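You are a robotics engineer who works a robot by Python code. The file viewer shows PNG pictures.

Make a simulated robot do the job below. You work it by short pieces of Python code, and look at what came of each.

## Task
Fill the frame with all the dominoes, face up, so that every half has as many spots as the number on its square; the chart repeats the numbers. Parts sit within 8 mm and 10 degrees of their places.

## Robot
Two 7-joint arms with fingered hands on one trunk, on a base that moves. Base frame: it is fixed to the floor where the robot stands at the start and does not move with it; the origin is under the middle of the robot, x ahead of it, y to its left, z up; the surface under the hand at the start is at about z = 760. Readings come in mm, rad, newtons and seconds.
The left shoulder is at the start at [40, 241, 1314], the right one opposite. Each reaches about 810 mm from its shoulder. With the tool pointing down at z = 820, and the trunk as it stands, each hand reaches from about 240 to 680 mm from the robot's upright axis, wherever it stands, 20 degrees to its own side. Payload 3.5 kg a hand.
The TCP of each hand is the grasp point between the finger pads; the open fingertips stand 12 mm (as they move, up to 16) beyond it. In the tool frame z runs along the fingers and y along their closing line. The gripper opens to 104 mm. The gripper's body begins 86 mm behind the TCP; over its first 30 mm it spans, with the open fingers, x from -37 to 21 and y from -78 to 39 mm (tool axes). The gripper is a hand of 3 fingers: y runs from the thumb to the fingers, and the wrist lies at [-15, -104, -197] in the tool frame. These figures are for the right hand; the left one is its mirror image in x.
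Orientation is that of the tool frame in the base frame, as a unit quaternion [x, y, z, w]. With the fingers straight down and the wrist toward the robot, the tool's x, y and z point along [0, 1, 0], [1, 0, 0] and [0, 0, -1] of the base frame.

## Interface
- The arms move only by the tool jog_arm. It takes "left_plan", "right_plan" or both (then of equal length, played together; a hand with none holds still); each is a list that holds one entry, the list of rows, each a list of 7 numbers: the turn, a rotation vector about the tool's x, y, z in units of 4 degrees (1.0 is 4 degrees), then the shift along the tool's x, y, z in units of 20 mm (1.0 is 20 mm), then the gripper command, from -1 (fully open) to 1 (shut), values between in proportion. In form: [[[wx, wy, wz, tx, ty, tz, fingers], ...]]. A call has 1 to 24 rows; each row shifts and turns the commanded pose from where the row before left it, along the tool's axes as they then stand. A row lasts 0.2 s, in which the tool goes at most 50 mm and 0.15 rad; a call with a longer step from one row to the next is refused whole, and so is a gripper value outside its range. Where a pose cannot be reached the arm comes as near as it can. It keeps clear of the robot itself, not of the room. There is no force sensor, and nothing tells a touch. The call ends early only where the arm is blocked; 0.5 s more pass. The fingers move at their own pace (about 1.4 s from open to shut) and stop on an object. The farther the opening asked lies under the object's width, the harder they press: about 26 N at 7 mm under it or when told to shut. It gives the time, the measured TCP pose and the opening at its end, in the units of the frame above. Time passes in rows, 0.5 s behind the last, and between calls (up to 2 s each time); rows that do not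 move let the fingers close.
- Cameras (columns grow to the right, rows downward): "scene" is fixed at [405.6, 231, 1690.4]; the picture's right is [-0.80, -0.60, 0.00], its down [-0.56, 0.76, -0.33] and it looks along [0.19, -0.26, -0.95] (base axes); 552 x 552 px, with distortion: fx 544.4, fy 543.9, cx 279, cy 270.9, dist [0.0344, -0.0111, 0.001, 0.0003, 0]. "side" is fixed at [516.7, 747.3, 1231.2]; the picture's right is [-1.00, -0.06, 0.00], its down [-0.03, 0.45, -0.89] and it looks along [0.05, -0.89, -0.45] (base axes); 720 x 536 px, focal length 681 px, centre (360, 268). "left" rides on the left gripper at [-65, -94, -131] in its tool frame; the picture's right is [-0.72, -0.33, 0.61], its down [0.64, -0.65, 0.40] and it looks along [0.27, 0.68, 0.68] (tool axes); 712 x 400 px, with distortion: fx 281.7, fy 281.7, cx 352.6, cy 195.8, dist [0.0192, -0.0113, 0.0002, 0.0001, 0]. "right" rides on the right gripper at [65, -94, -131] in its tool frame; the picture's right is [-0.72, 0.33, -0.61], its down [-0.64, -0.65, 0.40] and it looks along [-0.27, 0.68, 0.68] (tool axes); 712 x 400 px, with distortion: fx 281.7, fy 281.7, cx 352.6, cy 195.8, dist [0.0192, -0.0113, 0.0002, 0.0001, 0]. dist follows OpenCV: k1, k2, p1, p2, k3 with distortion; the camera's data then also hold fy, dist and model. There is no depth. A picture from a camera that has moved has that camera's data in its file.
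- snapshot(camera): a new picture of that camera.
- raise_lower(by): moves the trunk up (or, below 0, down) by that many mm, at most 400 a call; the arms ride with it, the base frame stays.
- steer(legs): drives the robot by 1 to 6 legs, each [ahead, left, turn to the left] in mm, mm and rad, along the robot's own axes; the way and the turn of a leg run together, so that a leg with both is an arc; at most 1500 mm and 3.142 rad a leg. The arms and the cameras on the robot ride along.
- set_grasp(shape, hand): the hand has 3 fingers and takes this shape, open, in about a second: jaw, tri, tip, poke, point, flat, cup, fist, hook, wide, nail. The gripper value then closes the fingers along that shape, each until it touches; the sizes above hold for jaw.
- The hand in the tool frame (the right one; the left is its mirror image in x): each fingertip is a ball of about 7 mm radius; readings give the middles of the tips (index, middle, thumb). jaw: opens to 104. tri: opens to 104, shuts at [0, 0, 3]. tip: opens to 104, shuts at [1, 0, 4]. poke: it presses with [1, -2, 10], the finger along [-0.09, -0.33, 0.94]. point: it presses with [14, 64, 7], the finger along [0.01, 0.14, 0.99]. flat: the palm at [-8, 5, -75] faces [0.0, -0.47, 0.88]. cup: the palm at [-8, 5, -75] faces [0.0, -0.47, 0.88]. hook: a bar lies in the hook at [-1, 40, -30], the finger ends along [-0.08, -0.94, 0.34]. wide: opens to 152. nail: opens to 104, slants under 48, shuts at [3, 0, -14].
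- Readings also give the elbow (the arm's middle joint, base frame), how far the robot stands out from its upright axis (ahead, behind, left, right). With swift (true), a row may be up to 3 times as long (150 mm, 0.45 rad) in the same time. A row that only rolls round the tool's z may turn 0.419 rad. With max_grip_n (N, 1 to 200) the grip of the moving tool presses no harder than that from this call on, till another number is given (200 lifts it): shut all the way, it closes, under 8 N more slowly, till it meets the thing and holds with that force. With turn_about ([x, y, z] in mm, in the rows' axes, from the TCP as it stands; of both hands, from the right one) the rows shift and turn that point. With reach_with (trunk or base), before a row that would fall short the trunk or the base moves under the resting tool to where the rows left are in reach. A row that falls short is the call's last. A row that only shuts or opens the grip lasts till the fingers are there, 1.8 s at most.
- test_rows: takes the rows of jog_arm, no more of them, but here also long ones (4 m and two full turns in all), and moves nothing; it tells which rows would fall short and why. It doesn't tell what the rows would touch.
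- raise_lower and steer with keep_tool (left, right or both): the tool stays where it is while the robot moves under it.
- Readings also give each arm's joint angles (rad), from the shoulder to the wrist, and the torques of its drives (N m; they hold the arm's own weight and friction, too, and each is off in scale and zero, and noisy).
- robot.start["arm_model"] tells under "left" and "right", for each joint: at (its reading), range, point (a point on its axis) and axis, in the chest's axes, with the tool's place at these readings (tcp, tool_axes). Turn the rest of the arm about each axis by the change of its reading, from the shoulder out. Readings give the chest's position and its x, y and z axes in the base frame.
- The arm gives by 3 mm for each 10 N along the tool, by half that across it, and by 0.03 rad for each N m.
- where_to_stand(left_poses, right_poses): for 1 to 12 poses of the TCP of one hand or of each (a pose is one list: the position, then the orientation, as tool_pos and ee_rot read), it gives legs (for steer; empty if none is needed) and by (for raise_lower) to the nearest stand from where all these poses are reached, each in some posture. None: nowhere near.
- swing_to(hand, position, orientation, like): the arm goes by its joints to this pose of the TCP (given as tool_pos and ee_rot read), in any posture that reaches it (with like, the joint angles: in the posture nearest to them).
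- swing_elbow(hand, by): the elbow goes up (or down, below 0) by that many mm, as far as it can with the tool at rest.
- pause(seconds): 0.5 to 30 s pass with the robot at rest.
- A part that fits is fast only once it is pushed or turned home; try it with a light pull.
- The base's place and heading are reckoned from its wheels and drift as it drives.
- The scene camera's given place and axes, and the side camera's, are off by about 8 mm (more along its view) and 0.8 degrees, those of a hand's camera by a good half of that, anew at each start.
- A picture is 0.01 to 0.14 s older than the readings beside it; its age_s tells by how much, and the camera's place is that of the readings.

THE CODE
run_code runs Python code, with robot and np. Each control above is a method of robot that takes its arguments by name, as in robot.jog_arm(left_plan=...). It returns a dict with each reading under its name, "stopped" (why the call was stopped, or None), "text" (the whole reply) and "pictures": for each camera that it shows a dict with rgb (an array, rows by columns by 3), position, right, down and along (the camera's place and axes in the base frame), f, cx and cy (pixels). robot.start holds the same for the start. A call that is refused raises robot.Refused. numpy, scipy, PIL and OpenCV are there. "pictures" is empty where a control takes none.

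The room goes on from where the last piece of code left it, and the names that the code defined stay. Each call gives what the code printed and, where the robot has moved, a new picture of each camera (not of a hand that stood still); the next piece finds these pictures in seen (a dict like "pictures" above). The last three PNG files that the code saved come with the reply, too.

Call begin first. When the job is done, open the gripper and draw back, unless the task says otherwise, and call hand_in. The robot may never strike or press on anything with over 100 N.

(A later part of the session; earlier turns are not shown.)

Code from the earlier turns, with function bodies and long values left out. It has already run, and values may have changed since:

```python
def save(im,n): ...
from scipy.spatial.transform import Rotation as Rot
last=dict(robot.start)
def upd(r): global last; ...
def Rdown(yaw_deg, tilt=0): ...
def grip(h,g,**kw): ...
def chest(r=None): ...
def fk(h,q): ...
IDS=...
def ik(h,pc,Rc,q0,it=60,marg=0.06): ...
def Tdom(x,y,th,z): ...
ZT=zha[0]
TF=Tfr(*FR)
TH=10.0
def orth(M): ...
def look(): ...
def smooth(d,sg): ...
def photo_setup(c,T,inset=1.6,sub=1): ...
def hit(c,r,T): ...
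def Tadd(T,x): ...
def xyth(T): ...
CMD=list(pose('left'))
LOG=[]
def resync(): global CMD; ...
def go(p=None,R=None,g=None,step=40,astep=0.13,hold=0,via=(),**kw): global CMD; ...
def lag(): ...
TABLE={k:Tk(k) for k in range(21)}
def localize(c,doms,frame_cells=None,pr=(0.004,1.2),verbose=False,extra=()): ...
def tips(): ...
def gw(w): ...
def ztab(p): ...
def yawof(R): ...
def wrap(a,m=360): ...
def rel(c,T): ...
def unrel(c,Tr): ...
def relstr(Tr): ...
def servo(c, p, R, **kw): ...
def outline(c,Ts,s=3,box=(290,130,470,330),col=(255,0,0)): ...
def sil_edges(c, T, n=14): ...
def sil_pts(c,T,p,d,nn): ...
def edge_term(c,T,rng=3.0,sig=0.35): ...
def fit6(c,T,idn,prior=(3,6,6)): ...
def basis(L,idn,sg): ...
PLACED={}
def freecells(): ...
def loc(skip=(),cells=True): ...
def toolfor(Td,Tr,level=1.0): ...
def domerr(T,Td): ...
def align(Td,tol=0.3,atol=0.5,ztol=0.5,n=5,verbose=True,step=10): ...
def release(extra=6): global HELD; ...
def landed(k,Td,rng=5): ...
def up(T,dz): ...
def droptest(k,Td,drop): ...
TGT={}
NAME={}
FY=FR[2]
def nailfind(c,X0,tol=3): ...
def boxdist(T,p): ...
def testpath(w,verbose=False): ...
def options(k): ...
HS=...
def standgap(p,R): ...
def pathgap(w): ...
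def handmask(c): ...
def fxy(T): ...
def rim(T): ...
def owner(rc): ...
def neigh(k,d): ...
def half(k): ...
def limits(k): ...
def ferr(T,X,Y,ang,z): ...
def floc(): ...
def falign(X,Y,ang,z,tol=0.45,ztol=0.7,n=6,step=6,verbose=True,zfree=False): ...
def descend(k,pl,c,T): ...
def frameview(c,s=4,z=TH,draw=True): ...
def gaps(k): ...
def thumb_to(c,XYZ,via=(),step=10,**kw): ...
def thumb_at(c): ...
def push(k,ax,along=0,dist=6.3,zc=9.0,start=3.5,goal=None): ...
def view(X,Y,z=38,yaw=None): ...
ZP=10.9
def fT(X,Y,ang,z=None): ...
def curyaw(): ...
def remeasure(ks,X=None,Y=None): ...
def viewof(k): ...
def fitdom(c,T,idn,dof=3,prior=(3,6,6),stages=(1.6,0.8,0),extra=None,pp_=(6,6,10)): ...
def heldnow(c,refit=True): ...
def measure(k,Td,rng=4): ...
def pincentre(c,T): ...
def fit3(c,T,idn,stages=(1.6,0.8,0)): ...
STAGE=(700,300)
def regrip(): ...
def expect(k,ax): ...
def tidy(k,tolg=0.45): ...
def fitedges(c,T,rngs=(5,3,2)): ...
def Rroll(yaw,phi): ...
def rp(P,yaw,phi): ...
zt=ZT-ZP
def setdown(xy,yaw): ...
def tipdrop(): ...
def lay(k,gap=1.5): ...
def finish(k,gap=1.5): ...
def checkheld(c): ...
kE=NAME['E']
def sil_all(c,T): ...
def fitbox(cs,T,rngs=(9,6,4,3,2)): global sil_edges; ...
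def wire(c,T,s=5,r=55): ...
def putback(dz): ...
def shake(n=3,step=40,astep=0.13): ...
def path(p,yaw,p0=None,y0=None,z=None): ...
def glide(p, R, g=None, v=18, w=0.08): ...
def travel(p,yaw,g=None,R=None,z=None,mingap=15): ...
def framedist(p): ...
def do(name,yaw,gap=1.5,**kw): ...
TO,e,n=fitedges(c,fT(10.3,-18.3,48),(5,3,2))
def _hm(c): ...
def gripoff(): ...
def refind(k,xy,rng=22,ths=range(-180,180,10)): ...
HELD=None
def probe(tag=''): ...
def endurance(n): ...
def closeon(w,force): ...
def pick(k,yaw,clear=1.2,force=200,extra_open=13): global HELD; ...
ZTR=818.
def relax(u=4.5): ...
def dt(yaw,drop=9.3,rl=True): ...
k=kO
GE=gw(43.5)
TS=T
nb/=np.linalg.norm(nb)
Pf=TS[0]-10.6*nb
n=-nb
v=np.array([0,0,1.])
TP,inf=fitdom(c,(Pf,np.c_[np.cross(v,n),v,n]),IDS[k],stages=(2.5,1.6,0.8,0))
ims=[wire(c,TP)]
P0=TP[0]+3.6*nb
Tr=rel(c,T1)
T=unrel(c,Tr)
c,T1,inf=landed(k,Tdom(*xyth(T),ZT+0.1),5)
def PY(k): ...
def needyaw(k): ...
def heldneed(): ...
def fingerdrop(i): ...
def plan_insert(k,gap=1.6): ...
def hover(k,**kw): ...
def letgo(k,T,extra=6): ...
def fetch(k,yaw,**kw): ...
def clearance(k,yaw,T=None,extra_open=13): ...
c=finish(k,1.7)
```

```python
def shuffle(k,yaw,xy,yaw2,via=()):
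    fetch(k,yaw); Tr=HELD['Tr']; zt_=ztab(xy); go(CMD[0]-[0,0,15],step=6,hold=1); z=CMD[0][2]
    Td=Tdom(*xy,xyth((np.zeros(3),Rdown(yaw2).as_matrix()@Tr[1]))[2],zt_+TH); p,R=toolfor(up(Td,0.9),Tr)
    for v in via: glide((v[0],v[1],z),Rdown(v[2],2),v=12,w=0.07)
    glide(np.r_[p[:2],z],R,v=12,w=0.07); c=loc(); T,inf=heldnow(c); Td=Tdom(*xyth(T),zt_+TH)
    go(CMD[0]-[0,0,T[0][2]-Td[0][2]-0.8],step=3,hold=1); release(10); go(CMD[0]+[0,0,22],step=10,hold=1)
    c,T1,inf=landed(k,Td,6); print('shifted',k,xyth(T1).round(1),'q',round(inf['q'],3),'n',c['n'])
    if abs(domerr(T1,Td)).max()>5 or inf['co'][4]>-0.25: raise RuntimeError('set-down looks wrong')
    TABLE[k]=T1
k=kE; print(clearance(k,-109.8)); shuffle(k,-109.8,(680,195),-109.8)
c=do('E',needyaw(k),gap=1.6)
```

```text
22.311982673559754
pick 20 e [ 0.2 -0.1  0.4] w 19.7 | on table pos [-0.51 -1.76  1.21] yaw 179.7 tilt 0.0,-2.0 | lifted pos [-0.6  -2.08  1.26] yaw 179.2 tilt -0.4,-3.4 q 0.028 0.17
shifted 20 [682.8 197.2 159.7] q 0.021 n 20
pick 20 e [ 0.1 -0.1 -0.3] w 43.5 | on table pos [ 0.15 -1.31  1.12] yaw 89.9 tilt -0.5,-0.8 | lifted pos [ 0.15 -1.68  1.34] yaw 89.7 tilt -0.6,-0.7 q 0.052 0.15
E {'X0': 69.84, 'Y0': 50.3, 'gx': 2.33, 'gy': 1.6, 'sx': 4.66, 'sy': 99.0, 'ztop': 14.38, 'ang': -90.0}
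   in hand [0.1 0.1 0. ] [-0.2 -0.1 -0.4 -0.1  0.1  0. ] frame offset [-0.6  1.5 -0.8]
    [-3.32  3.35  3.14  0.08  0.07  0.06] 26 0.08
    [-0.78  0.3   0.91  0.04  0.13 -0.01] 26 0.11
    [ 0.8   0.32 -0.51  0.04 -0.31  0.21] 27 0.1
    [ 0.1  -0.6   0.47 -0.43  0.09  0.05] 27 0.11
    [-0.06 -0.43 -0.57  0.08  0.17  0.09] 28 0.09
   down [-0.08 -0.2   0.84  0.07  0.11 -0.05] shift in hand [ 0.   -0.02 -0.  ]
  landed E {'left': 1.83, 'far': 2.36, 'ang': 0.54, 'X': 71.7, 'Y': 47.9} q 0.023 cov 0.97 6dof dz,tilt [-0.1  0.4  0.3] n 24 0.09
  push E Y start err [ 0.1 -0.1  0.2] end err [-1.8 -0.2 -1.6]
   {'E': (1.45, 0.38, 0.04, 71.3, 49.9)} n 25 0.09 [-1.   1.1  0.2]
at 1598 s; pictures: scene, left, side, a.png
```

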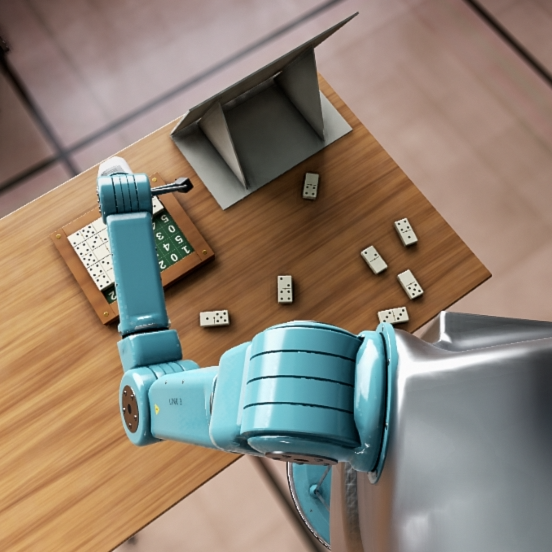

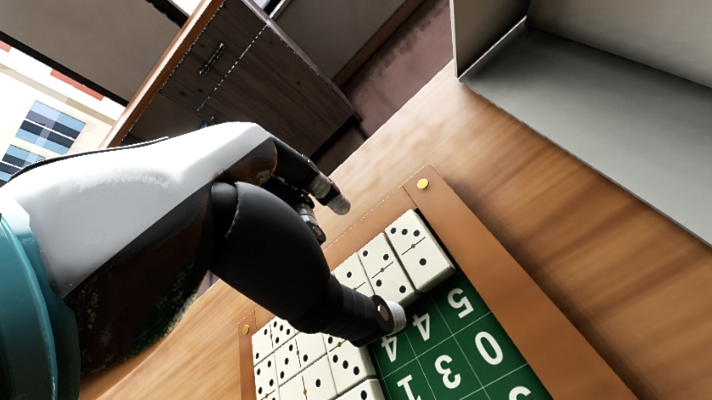

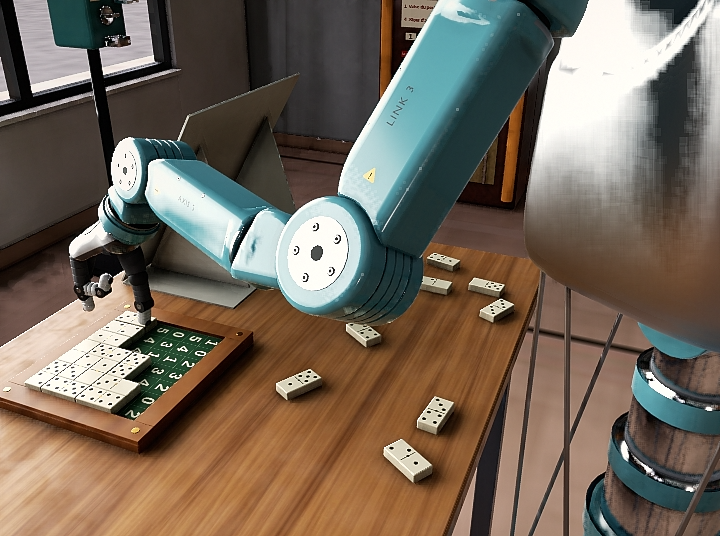

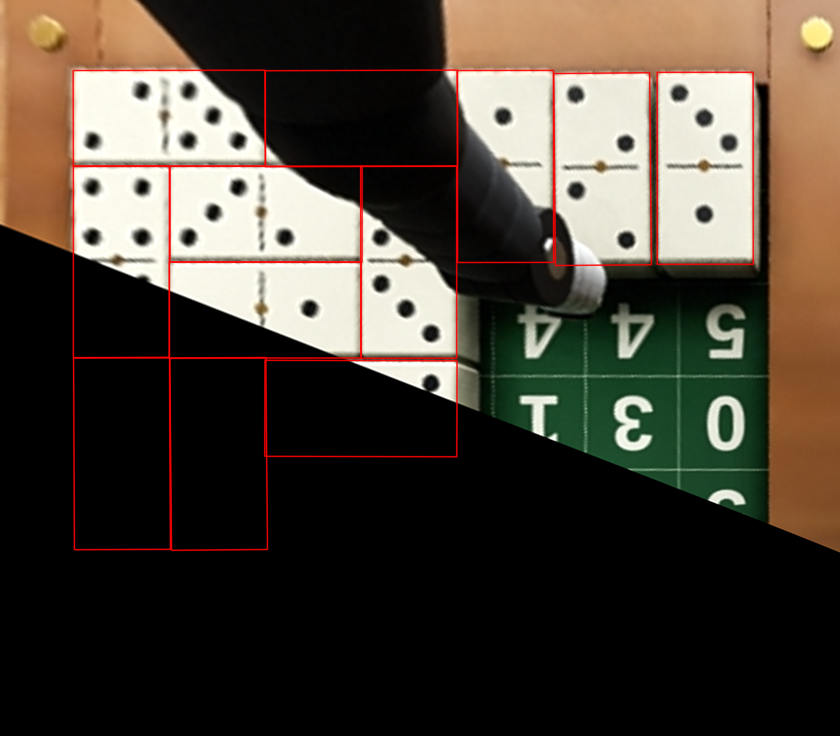

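```python
off=np.median([pm-p for p,R,pm,Rm in LOG[-80:]],0); print(off); CMD[0]=CMD[0]+off
def regrip():
    k=HELD['k']; o=heldneed()
    if abs(o)<20: return
    assert abs(abs(o)-180)<20
    if CMD[0][1]<0: travel((610,130,ZTR),np.clip(curyaw(),-110,-10))
    setdown(STAGE,-140); return fetch(k,needyaw(k))
c=do('J',-33); save(frameview(c),'b.png'); c=do('K',-116)
```

```text
[ 4.468  1.158 -2.049]
pick 4 e [-0.4 -0.3 -0.2] w 42.2 | on table pos [ 0.05 -2.62  0.48] yaw 90.1 tilt -0.2,-0.8 | lifted pos [-0.28 -2.62  1.03] yaw 90.0 tilt 0.5,-1.4 q 0.068 0.15
J {'X0': 21.27, 'Y0': 2.37, 'gx': 1.7, 'gy': 1.5, 'sx': 99.0, 'sy': 99.0, 'ztop': 20.58, 'ang': -90.0}
   in hand [ 0.4  0.1 -0.4] [ 0.  -0.1 -0.5 -1.   0.  -0.2] frame offset [-0.3  1.   0.7]
    [-0.67  0.58  6.04 -0.66  0.11  0.28] 33 0.07
    [-0.37  0.39 -0.79  0.35 -0.19 -0.14] 32 0.09
   down [-0.03 -1.02  0.74  0.35 -0.24 -0.13] shift in hand [-0.  0.  0.]
  landed J {'left': 0.2, 'far': 1.01, 'ang': 0.9, 'X': 21.5, 'Y': 1.4} q 0.024 cov 0.97 6dof dz,tilt [-0.4  0.4  0.4] n 40 0.07
  push J Y start err [ 0.3  0.3 -0.2] end err [-0.4  0.4 -0.3]
   {'J': (0.17, -0.25, 0.08, 21.4, 2.5), 'C': (0.05, 0.01, 0.27, 21.4, 50.3)} n 37 0.08 [-0.6  0.4 -1.1]
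pick 6 e [ 0.4 -0.3  0.3] w 42.7 | on table pos [ 0.34 -1.74  2.1 ] yaw -89.8 tilt -0.0,-0.7 | lifted pos [-0.41 -2.8   2.05] yaw -90.6 tilt -0.1,-1.9 q 0.028 0.12
set down 6 [ 699.6  301.3 -140. ] q 0.027 n 20
  pinch too high pos [ 1.1  -1.73  2.82] yaw 90.1 tilt -0.1,-1.0 0.04742026199523691
pick 6 e [0.5 0.3 0.2] w 43.1 | on table pos [ 1.45 -1.97  1.9 ] yaw 90.8 tilt -0.1,-1.0 | lifted pos [ 1.12 -2.15  1.84] yaw 90.1 tilt 0.4,-0.6 q 0.051 0.67
K {'X0': 45.47, 'Y0': 1.61, 'gx': 1.7, 'gy': 1.5, 'sx': 99.0, 'sy': 99.0, 'ztop': 20.56, 'ang': -90.0}
[ 1.896  1.29  -0.    -0.    -0.    -0.279] [ 1.105  0.726 -1.15   0.493 -0.987 -0.048] {'q': 0.05185783927636209, 'cov': np.float64(0.8528291592254661), 'x': array([-0.272, -0.191, -0.061, -0.37 , -0.009,  0.191]), 'sd': array([0.097, 0.069, 0.05 , 0.132, 0.101, 0.089]), 'co': array([ 0.996,  0.055, -0.049,  0.123, -0.7  , -0.161,  0.091,  0.082,  0.066]), 'n': 1711, 'erms': 0.3217867962286852, 'ne': 27} 43.1
Traceback (most recent call last):
  File "code52", line 11, in finish
    c=lay(k,gap)
  File "code52", line 4, in lay
    pl,c,T=hover(k,gap=gap); checkheld(c); c,T,e=descend(k,pl,c,T)
           ~~~~~^^^^^^^^^^^
  File "code83", line 28, in hover
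    c=floc(); d3,d=checkheld(c); print('   in hand',d3[[0,1,5]].round(1),d.round(1),'frame offset',c['dp'][3:].round(1))
                   ~~~~~~~~~^^^
  File "code55", line 6, in checkheld
    print(d3,d,inf,last['left_gripper_width']); raise RuntimeError('moved in hand')
                                                ^^^^^^^^^^^^^^^^^^^^^^^^^^^^^^^^^^^
RuntimeError: moved in hand
at 1687 s; pictures: scene, left, side, a.png, b.png
```

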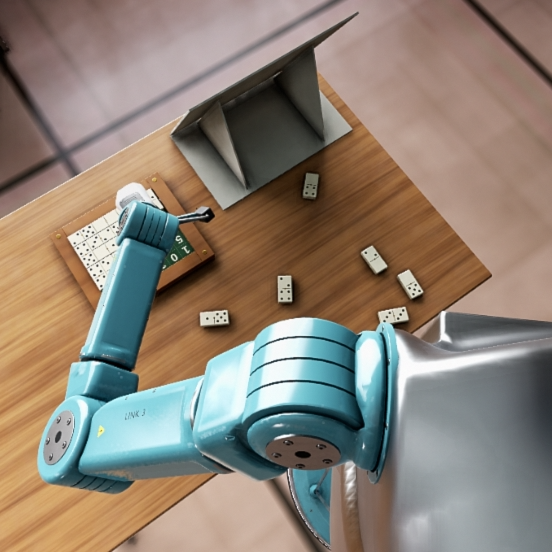

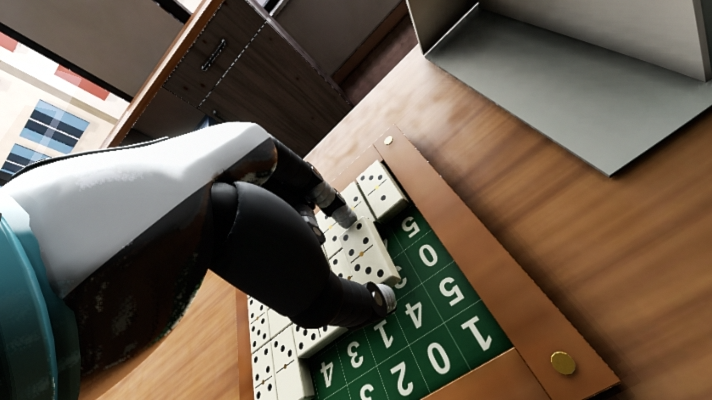

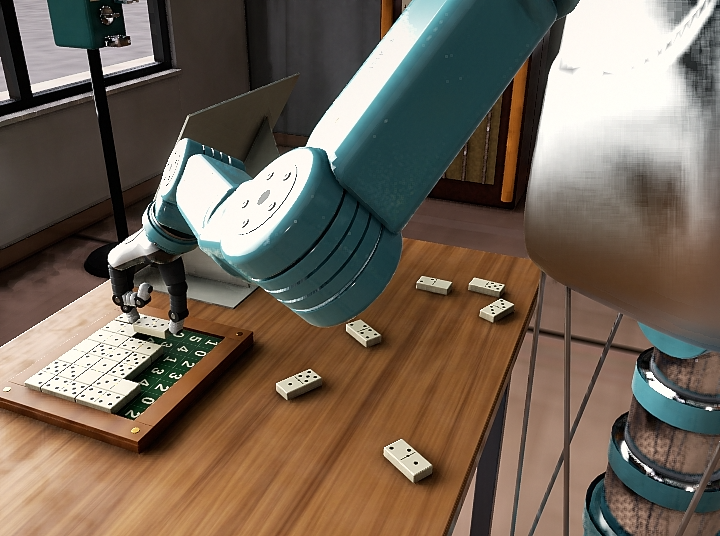

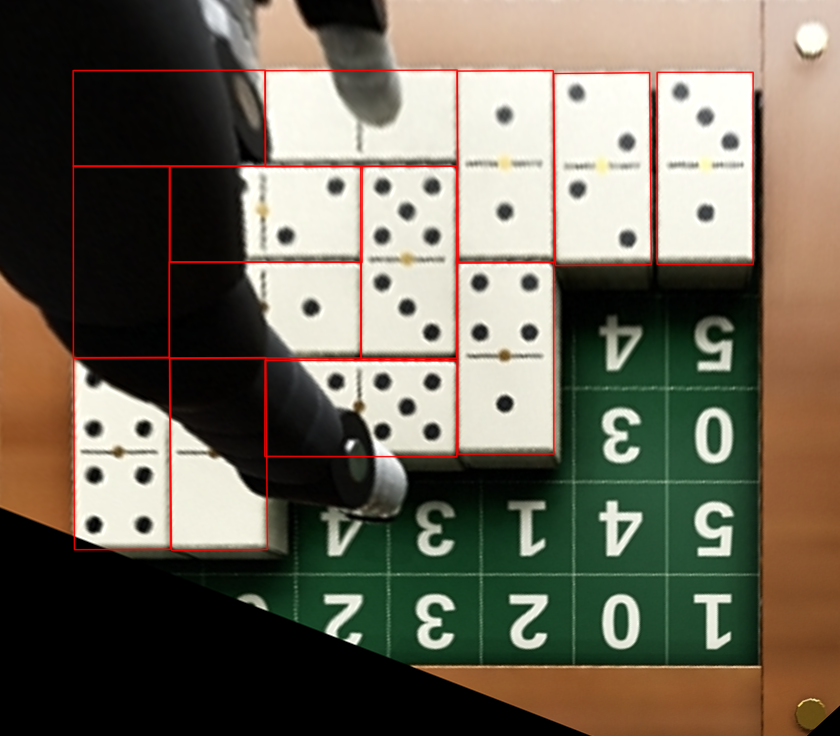

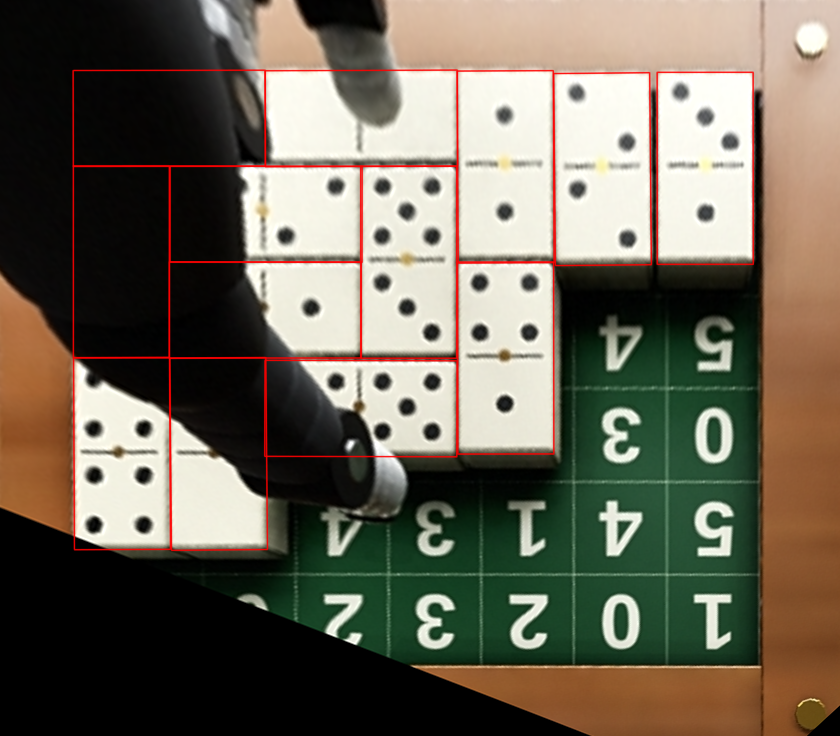

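```python
k=NAME['K']; c=floc(); T=unrel(c,HELD['Tr'])
for i in range(2): T,inf=fit6(c,T,IDS[k],prior=(3,5,5)); print(relstr(rel(c,T)),inf['q'],inf['erms'])
print(tips()[[0,2]].ravel(),last['left_elbow']); HELD['Tr']=rel(c,T)
def lay_here(k,gap=1.6):
    pl=plan_insert(k,gap); print(pl); c,T,e=falign(pl['X0']+pl['gx'],pl['Y0']-pl['gy'],pl['ang'],2*ZP+2.4,tol=0.55,ztol=1.2)
    c,T,e=descend(k,pl,c,T); gx=pl['gx']+e[0]; gy=pl['gy']-e[1]
    if e[2]>1.6 or abs(e[4:]).max()>3.5 or min(gx,gy)<0.7 or pl['sx']-gx<1.0 or pl['sy']-gy<1.0 or max(gx,gy)>2.8:
        c,T,e=falign(pl['X0']+pl['gx'],pl['Y0']-pl['gy'],pl['ang'],pl['ztop'],tol=0.75,ztol=1.4,n=4)
        if e[2]>2 or abs(e[4:]).max()>4: raise RuntimeError('not going in')
    return letgo(k,T)
c=lay_here(k)
if c['flat']: tidy(k); c=floc()
save(frameview(c),'a.png')
```

```text
pos [ 0.57 -3.01  3.35] yaw 90.0 tilt 0.9,-1.4 0.05165513173493862 0.3916365307070159
pos [ 0.57 -3.01  3.35] yaw 90.0 tilt 0.9,-1.4 0.05165459349726756 0.39278205798048793
[  0.3  27.7   5.4  -0.6 -33.3   3.3] [579.0, 336.3, 1050.4]
{'X0': np.float64(45.474488905689874), 'Y0': np.float64(1.6118483285942276), 'gx': 1.8, 'gy': 1.6, 'sx': 99, 'sy': 99, 'ztop': 18.62054414473344, 'ang': np.float64(-90.0)}
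    [-0.67 -1.27  5.29  0.04 -0.84  1.27] 29 0.08
    [-0.13  0.1  -0.35 -0.47  0.18 -0.04] 31 0.1
   down [ 0.06  1.1   0.18 -0.42  0.12 -0.04] shift in hand [ 0.01 -0.01 -0.  ]
    [ 0.06  1.1   0.18 -0.42  0.11 -0.04] 30 0.08
    [-0.26  0.24  0.19  0.07  0.09 -0.12] 33 0.08
  landed K {'left': 0.9, 'far': 1.0, 'ang': 1.42, 'X': 46.4, 'Y': 0.6} q 0.027 cov 0.97 6dof dz,tilt [-0.5  0.2  0.2] n 37 0.08
  push K X start err [ 1.2 -1.9  0.6] end err [ 0.9 -0.9 -0.4]
  push K Y start err [-0.6  0.2 -0.3] end err [-0.1 -0.8 -0.5]
   {'K': (-0.2, -0.3, 0.56, 45.3, 2.4), 'D': (0.24, 0.1, 0.6, 45.8, 50.2)} n 31 0.08 [ 0.3 -0.5 -0.4]
at 1702 s; pictures: scene, left, side, a.png
```

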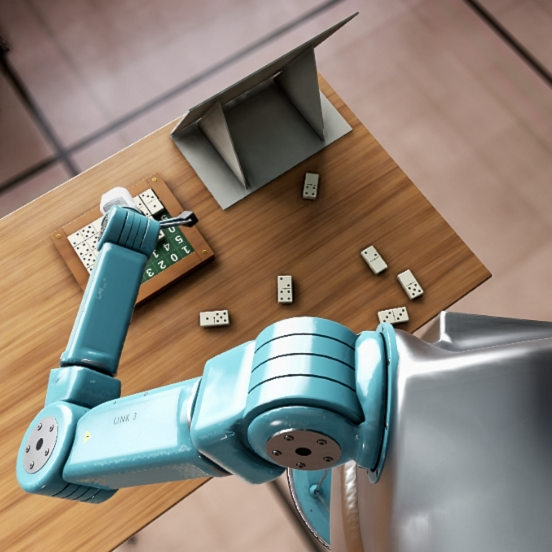

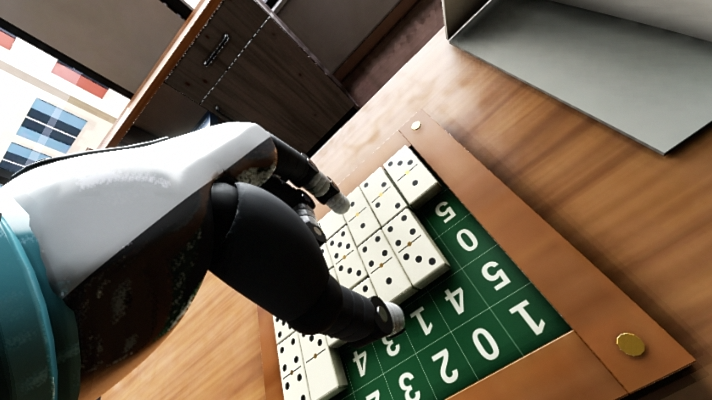

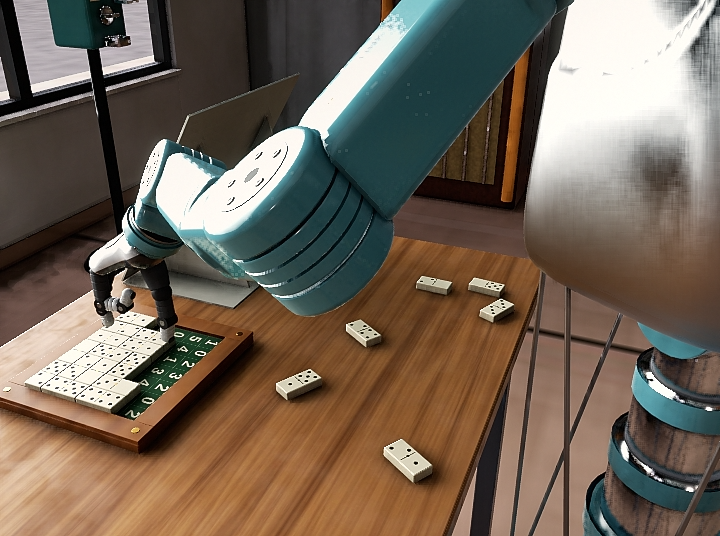

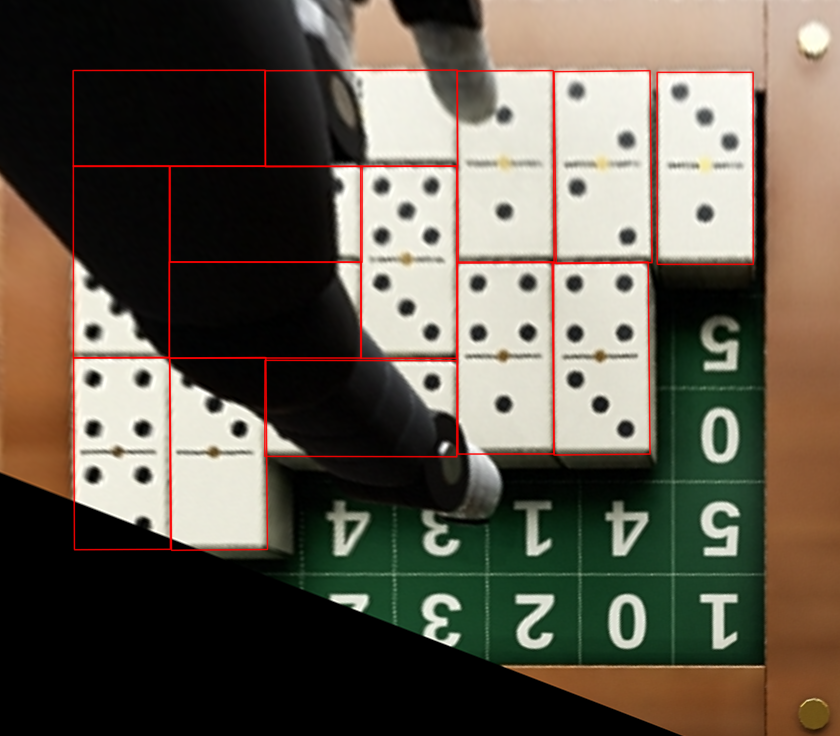

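```python
travel((600,60,ZTR),-110,g=gw(61))
for n in 'LUPQRST':
    k=NAME[n]; T=TABLE[k]; th=xyth(T)[2]; o=[]
    for y in sorted({round(wrap(th+a+60)-60,1) for a in(0,180)}):
        w=path(np.r_[T[0][:2],773],y); o.append((float(y),round(float(clearance(k,y)),1),testpath(w),round(pathgap(w))))
    print(n,IDS[k],xyth(T).round(),'need',round(needyaw(k)),o)
```

```text
L (0, 5) [ 385. -138.  154.] need -206 [(-206.1, 11.1, True, 131), (-26.1, 11.1, False, 164)]
U (2, 0) [ 460. -139.  158.] need -202 [(-202.1, 9.8, True, 96), (-22.1, 9.8, False, 158)]
P (2, 4) [558.  -2. 127.] need -233 [(-233.4, 91.4, True, 60), (-53.4, 91.4, True, 129)]
Q (3, 3) [ 378.  -72. -133.] need 47 [(-133.3, 16.0, True, 164), (46.7, 16.0, False, 164)]
R (2, 1) [504. 228. 129.] need -231 [(-231.2, 107.6, True, 164), (-51.2, 107.6, False, 164)]
S (0, 4) [ 636. -195.  117.] need 117 [(-62.6, 123.9, True, 0), (117.4, 123.9, False, -65)]
T (1, 5) [ 626.  111. -139.] need -139 [(-139.1, 66.1, True, 164), (40.9, 66.1, True, 128)]
at 1707 s; pictures: scene, left, side
```

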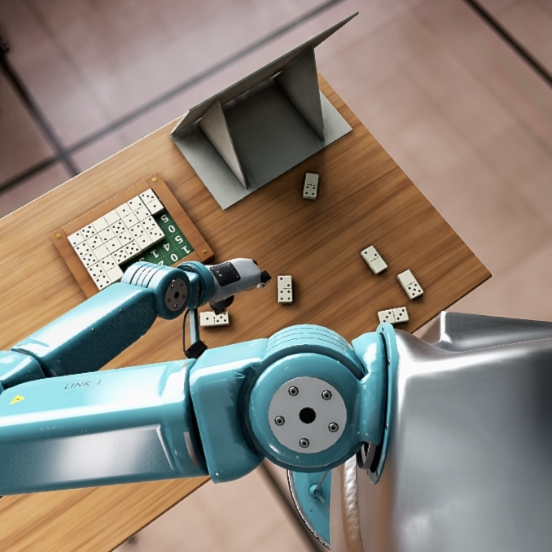

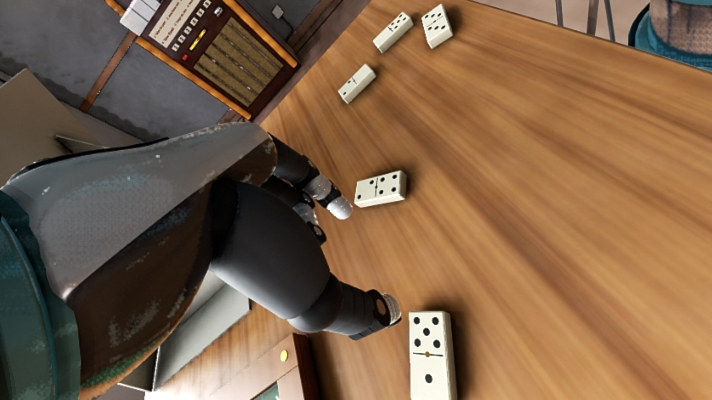

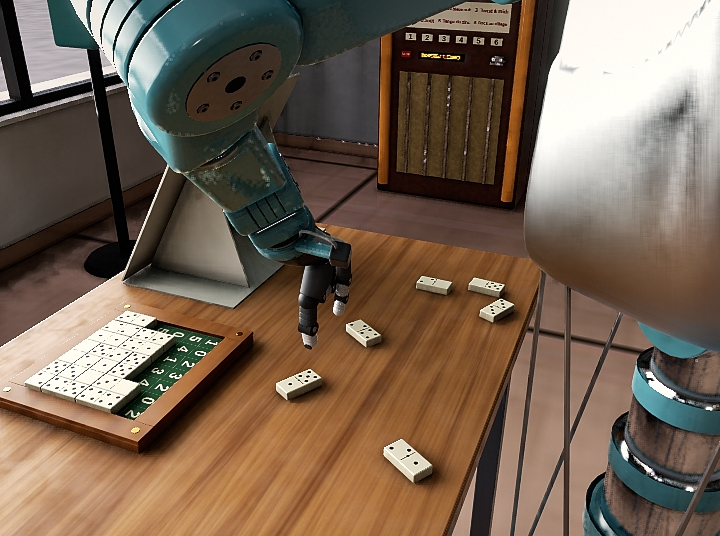

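```python
def checkheld(c):
    k=HELD['k']; T3,i3=heldnow(c); d3=domerr(rel(c,T3),HELD['Tr'])
    T,inf=fit6(c,unrel(c,HELD['Tr']),IDS[k],prior=(0.2,2,2)); d=domerr(rel(c,T),HELD['Tr'])
    if i3 is None or abs(d3[:2]).max()>1.0 or abs(d3[5])>3 or abs(d[3:]).max()>4 or inf['co'][4]>-0.25 or last['left_gripper_width']<HELD['w']-10:
        T=unrel(c,HELD['Tr'])
        for i in range(2): T,inf=fit6(c,T,IDS[k],prior=(3,5,5))
        d=domerr(rel(c,T),HELD['Tr']); print('   slipped',d.round(1),round(inf['q'],3),last['left_gripper_width'])
        if inf['q']>0.09 or abs(d[:3]).max()>2.5 or abs(d[3:]).max()>4 or last['left_gripper_width']<HELD['w']-8: raise RuntimeError('moved in hand')
        HELD['Tr']=rel(c,T); return d3,d
    HELD['Tr']=rel(c,T3)
    return d3,d
def lay(k,gap=1.6):
    if CMD[0][1]<20 or CMD[0][0]<520:
        travel((580,60,ZTR),np.clip(curyaw(),-130,-10)); checkheld(loc())
    if abs(curyaw()-PY(k))>45:
        travel((660,200,ZTR),PY(k)); checkheld(loc())
    pl,c,T=hover(k,gap=gap); checkheld(c); pl=plan_insert(k,gap); c,T,e=descend(k,pl,c,T)
    gx=pl['gx']+e[0]; gy=pl['gy']-e[1]
    if e[2]>1.6 or abs(e[4:]).max()>3.5 or min(gx,gy)<0.9 or pl['sx']-gx<1.4 or pl['sy']-gy<1.5 or max(gx,gy)>3.2:
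        c,T,e=falign(pl['X0']+pl['gx'],pl['Y0']-pl['gy'],pl['ang'],pl['ztop'],tol=0.7,ztol=1.4,n=5)
        if e[2]>2 or abs(e[4:]).max()>4: raise RuntimeError('not going in')
    return letgo(k,T)
def do(name,yaw,gap=1.6,**kw):
    k=NAME[name]; T=TABLE[k]
    if (T[0][1]<20 or T[0][0]<520) and CMD[0][0]>630: travel((610,100,ZTR),np.clip(yaw,-110,-30))
    y=yaw+wrap(xyth(T)[2]-yaw,90); fetch(k,y,**kw); regrip(); return finish(k,gap)
c=do('L',-206)
```

```text
pick 2 e [-0.7  0.2  0.3] w 42.1 | on table pos [-0.27 -1.61  1.78] yaw -90.4 tilt 0.1,-1.3 | lifted pos [-0.15 -2.63  2.04] yaw -89.6 tilt -0.7,-2.0 q 0.045 0.23
L {'X0': 69.51, 'Y0': 1.92, 'gx': 2.5, 'gy': 1.6, 'sx': 4.99, 'sy': 99.0, 'ztop': 19.16, 'ang': 90.0}
left hand would fall short: row 1, 2, 3 (row 1: joint 1, 5 at its end (1 is at the shoulder); short by 126.0 mm and 0.017 rad; another posture of the arm reaches the last pose; with reach_with the robot looks for a place from which the rows are in reach)
left fingertips at the last pose, as now bent (base frame): [[833.0, 14.0, 800.0], [805.0, 33.0, 855.0], [775.0, 35.0, 803.0]]
Traceback (most recent call last):
  File "code52", line 11, in finish
    c=lay(k,gap)
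  File "code88", line 18, in lay
    pl,c,T=hover(k,gap=gap); checkheld(c); pl=plan_insert(k,gap); c,T,e=descend(k,pl,c,T)
           ~~~~~^^^^^^^^^^^
  File "code83", line 27, in hover
    travel(p,yawof(R),R=R,mingap=10)
    ~~~~~~^^^^^^^^^^^^^^^^^^^^^^^^^^
  File "code66", line 15, in travel
    if not testpath(w,True): raise RuntimeError('not in reach')
                             ^^^^^^^^^^^^^^^^^^^^^^^^^^^^^^^^^^
RuntimeError: not in reach
at 1731 s; pictures: scene, left, side
```

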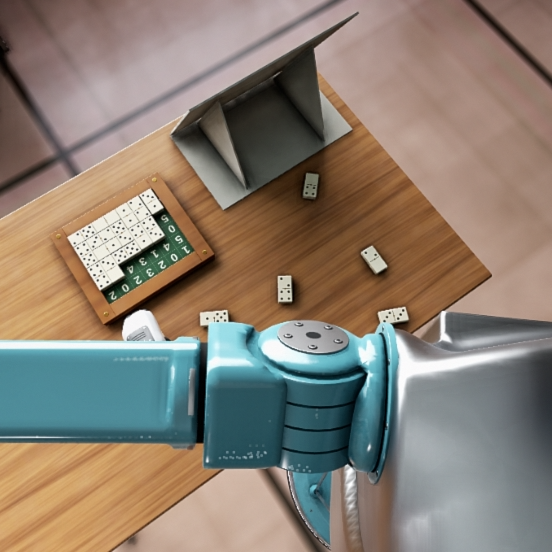

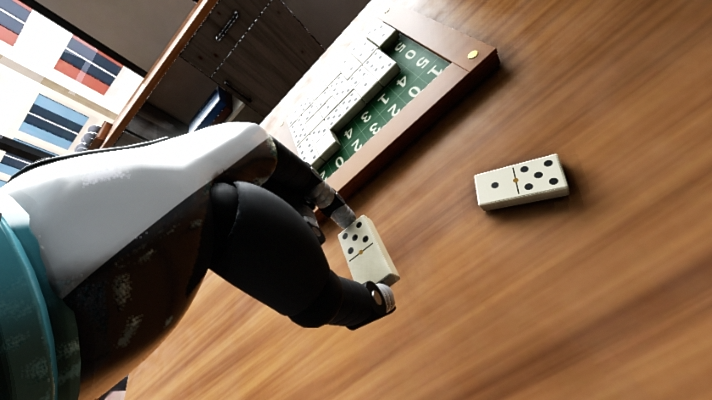

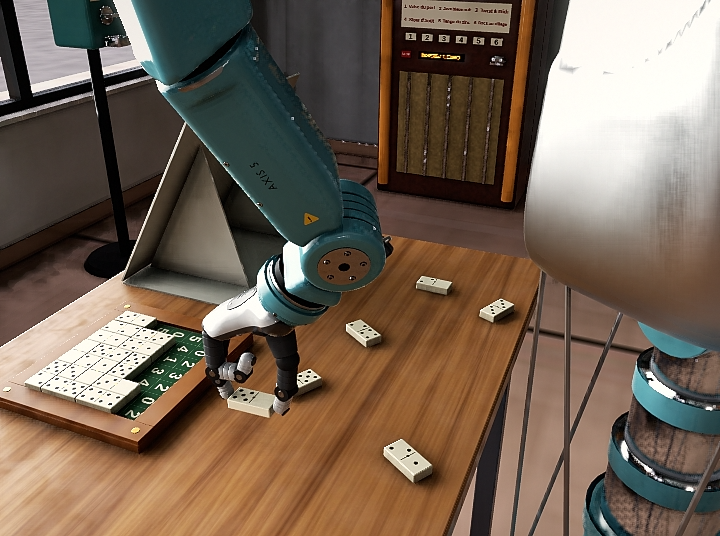

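```python
print(last['left_joint angles'],last['left_elbow']); k=HELD['k']
c=loc(); T,inf=heldnow(c); Td=Tdom(*xyth(T),ztab(T[0])+TH); print(T[0])
print(testpath([(CMD[0]-[0,0,T[0][2]-Td[0][2]-0.8],CMD[1])],True))
glide(CMD[0]-[0,0,T[0][2]-Td[0][2]-5],CMD[1],v=8); c=loc(); T,inf=heldnow(c); Td=Tdom(*xyth(T),ztab(T[0])+TH)
go(CMD[0]-[0,0,T[0][2]-Td[0][2]-0.8],step=3,hold=1); release(10); go(CMD[0]+[0,0,22],step=10,hold=1)
c,T1,inf=landed(k,Td,6); TABLE[k]=T1; print(xyth(T1),inf['q'])
glide(CMD[0]+[0,0,50],CMD[1]); print(last['left_joint angles'],last['left_elbow'])
r=upd(robot.swing_elbow(hand='left',by=-220)); print(r['text']); print(lag())
```

```text
[0.752, 1.742, -2.142, 2.307, 2.644, 1.045, -0.618] [663.7, 348.6, 1260.1]
[657.578 202.307 816.253]
True
[658.401 201.883 -19.574] 0.02671067236966397
[0.712, 1.852, -2.065, 2.398, 2.665, 1.009, -0.677] [651.8, 357.0, 1289.3]
time: 1739.9
left_tool_pos: [660.1, 199.9, 846.5]
left_ee_rot: [0.818, 0.575, -0.002, -0.001]
left_gripper_width: 61.8
left_shape: tip
left_fingertips: [[0.2, 35.4, 5.0], [8.9, -4.0, -47.3], [-0.5, -37.0, 3.0]]
left_joint angles: [1.484, 2.168, -2.562, 2.395, 2.859, 0.831, -1.222]
left_joint torques: [-3.08, 1.35, 2.23, 2.99, -0.47, 0.13, 0.16]
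left_elbow: [565.5, 439.5, 1251.6]
left hand out of reach, approached as far as the arm can: row 1
right_tool_pos: [16.6, -374.0, 949.9]
right_ee_rot: [0.967, 0.256, 0.0, -0.001]
right_gripper_width: 103.7
right_shape: jaw
right_fingertips: [[6.1, 58.6, 3.1], [-10.7, 59.7, 4.0], [0.2, -59.1, 1.5]]
right_joint angles: [-0.504, 0.841, 0.515, 2.449, 0.782, -1.278, 0.389]
right_joint torques: [1.08, 7.23, 3.33, 2.97, -0.22, 0.58, 0.09]
right_elbow: [-245.8, -105.1, 1079.4]
trunk travel left (down, up): [-343.0, 411.0]
robot x, y, heading: [183.4, 100.1, -1.051]
stands out: [407.0, 240.0, 574.0, 550.0]
chest position: [199.2, 71.4, 1250.4]
chest axes: [[0.4921, -0.8653, -0.095], [0.8693, 0.4943, 0.0], [0.0469, -0.0825, 0.9955]]
(array([ 0.1  , -0.1  , -0.213]), array([-0.038,  0.253, -0.15 ]))
at 1740 s; pictures: scene, left, side
```

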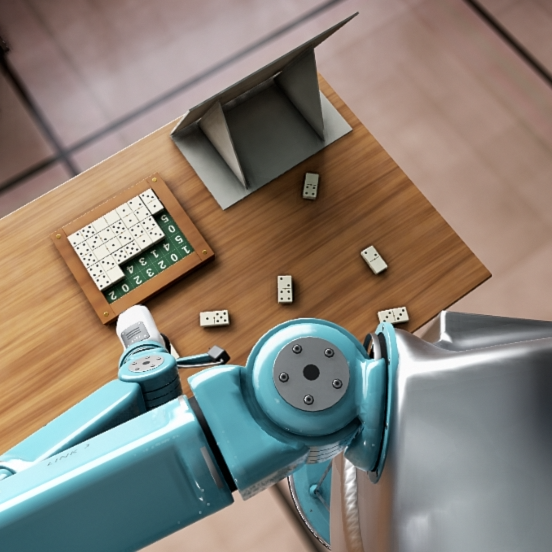

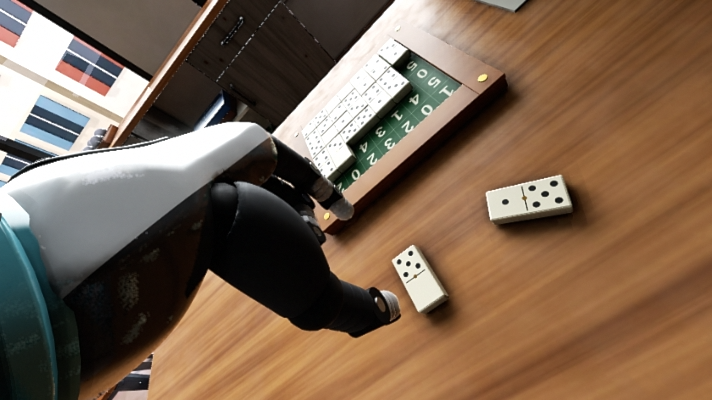

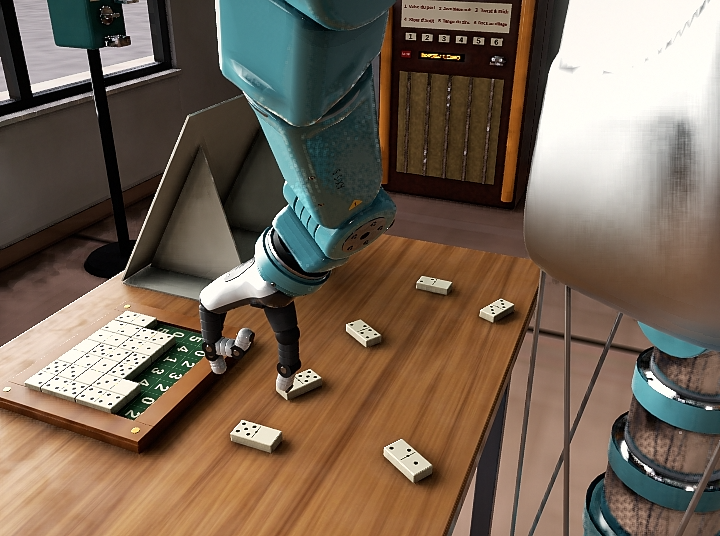

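```python
resync(); q0=np.array(last['left_joint angles']); cp,cR=chest()
def sweep(q0,q1):
    zs=[];gs=[];ys=[]
    for t in np.linspace(0,1,25):
        p,R,pts,_=fk('left',q0+(q1-q0)*t); p=cp+cR@p; R=Rot.from_matrix(cR@R); X=p+R.apply(HS[:,:3]); zs.append((X[:,2]-HS[:,3]).min()); gs.append(standgap(p,R)); ys.append(max(X[:,1].max(),(cp+cR@pts[3])[1]))
    return round(min(zs)),round(min(gs)),round(max(ys))
for tgt,yw in(((720,280,930),-20),((700,300,980),-20),((760,320,950),-20),((680,330,930),-60)):
    q1,_=ik('left',cR.T@(np.array(tgt)-cp),cR.T@Rdown(yw).as_matrix(),[-0.48,0.775,0.88,2.365,0.693,-1.614,0.695])
    print(tgt,q1,None if q1 is None else sweep(q0,q1), testpath([(np.array(tgt,float),Rdown(yw))]))
print(testpath([(CMD[0]+[0,0,60],CMD[1])],True))
```

```text
(720, 280, 930) [-0.872  0.158  1.246  2.308  0.951 -1.174  0.057] (834, 57, 438) True
(700, 300, 980) [-0.873  0.117  1.469  2.385  1.119 -1.333  0.002] (834, 71, 438) True
(760, 320, 950) [-0.85   0.274  1.377  2.125  1.083 -1.227 -0.06 ] (834, 23, 438) True
(680, 330, 930) [-1.043  0.187  1.352  2.011  1.654 -1.247 -0.974] (834, 65, 442) True
left hand would fall short: row 1 (row 1: joint 4, 5 at its end (1 is at the shoulder); short by 19.0 mm and 0.0 rad; the last pose is in reach with the trunk moved by 50.0 mm; with reach_with the robot looks for a place from which the rows are in reach)
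left fingertips at the last pose, as now bent (base frame): [[694.0, 189.0, 901.0], [660.0, 211.0, 954.0], [626.0, 214.0, 904.0]]
False
at 1740 s; pictures: scene, side
```

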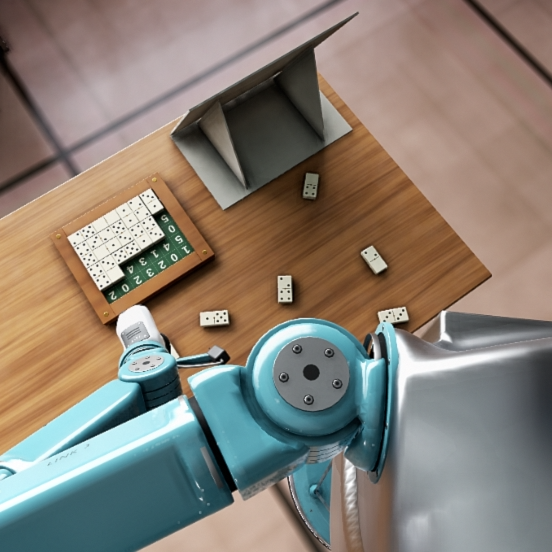

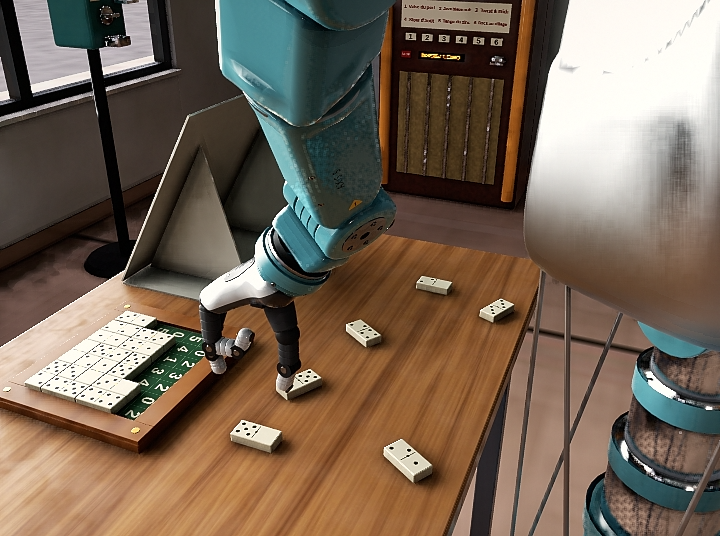

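```python
import inspect
r=robot.swing_to(hand='left', position=[700,300,980], orientation=list(Rdown(-20).as_quat()), like=[-0.873,0.117,1.469,2.385,1.119,-1.333,0.002])
upd(r); resync()
print(r['text'])
```

```text
time: 1746.3
left_tool_pos: [699.6, 300.7, 979.4]
left_ee_rot: [0.819, 0.573, -0.001, 0.001]
left_gripper_width: 61.8
left_shape: tip
left_fingertips: [[0.2, 35.4, 5.0], [9.3, -4.5, -47.0], [-0.5, -37.0, 3.0]]
left_joint angles: [-0.817, 0.113, 1.496, 2.382, 1.112, -1.389, -0.028]
left_joint torques: [-5.74, 3.42, 3.59, 2.85, -0.01, 0.67, 0.04]
left_elbow: [358.3, 403.8, 1063.4]
right_tool_pos: [16.4, -373.8, 950.2]
right_ee_rot: [0.967, 0.256, 0.0, 0.0]
right_gripper_width: 103.7
right_shape: jaw
right_fingertips: [[6.1, 58.6, 3.1], [-10.7, 59.7, 4.0], [0.2, -59.1, 1.5]]
right_joint angles: [-0.504, 0.843, 0.518, 2.45, 0.784, -1.279, 0.389]
right_joint torques: [0.78, 7.73, 3.26, 2.84, -0.27, 0.62, 0.08]
right_elbow: [-245.8, -105.1, 1079.4]
trunk travel left (down, up): [-343.0, 411.0]
robot x, y, heading: [183.4, 100.1, -1.051]
stands out: [407.0, 256.0, 593.0, 550.0]
chest position: [199.1, 71.5, 1249.7]
chest axes: [[0.4921, -0.8653, -0.0952], [0.8693, 0.4944, 0.0], [0.047, -0.0828, 0.9955]]
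at 1746 s; pictures: scene, left, side
```

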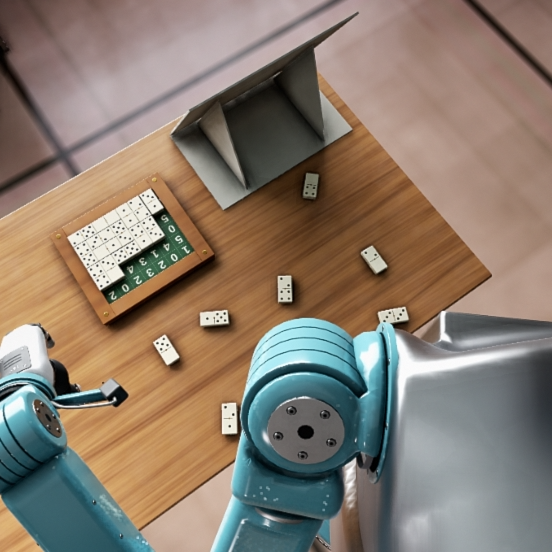

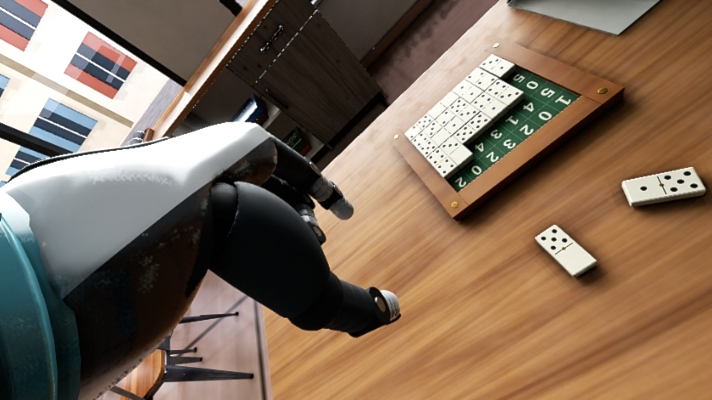

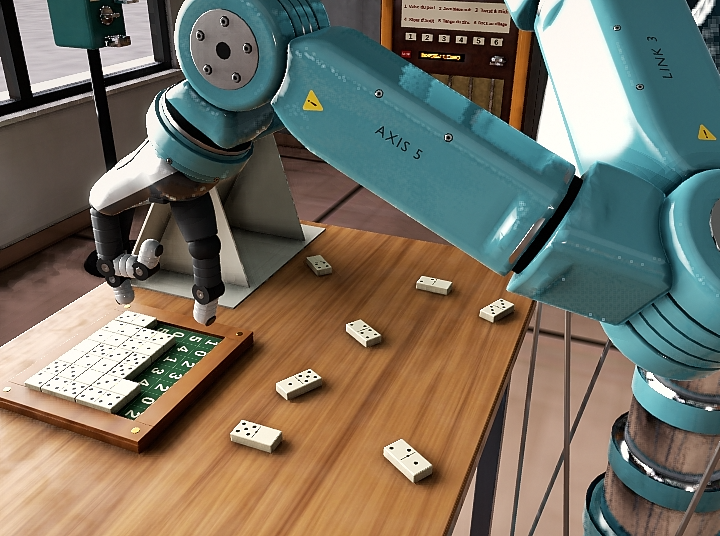

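```python
glide((670,240,850),Rdown(-20),v=20)
c=loc(); print(c['n'])
c=do('L',-19.6)
print(last['left_joint angles'])
```

```text
24
pick 2 e [-0.2 -0.3  0.4] w 43.7 | on table pos [ 0.49 -3.46  1.62] yaw -90.3 tilt 0.2,-1.2 | lifted pos [ 0.46 -3.63  1.54] yaw -90.5 tilt 0.7,-1.0 q 0.051 0.22
L {'X0': 69.51, 'Y0': 1.92, 'gx': 2.5, 'gy': 1.6, 'sx': 4.99, 'sy': 99.0, 'ztop': 20.12, 'ang': 90.0}
   in hand [-0.1 -0.1 -0. ] [-0.2 -0.2  0.2  0.2  0.4  0.1] frame offset [ 0.3  0.9 -0.6]
    [ 0.21  1.31  6.23  0.07  0.29 -0.05] 35 0.1
    [-0.51  0.06  0.26  0.13 -0.12  0.25] 31 0.1
   down [-0.49  0.13  0.75  0.06 -0.16  0.21] shift in hand [ 0.01 -0.01  0.  ]
  landed L {'left': 1.93, 'far': 1.97, 'ang': 0.1, 'X': 71.4, 'Y': -0.1} q 0.023 cov 0.96 6dof dz,tilt [-0.4  0.   0.2] n 36 0.12
  push L Y start err [ 0.7 -0.6  0.4] end err [ 0.2 -0.1  0.1]
   {'L': (1.98, 0.11, 0.27, 71.5, 2.1), 'E': (1.32, 0.07, 0.14, 71.3, 50.2)} n 35 0.1 [-0.2  1.3 -1.2]
[-0.171, 0.461, 0.424, 1.843, 0.225, -1.168, 0.506]
at 1773 s; pictures: scene, left, side, a.png
```

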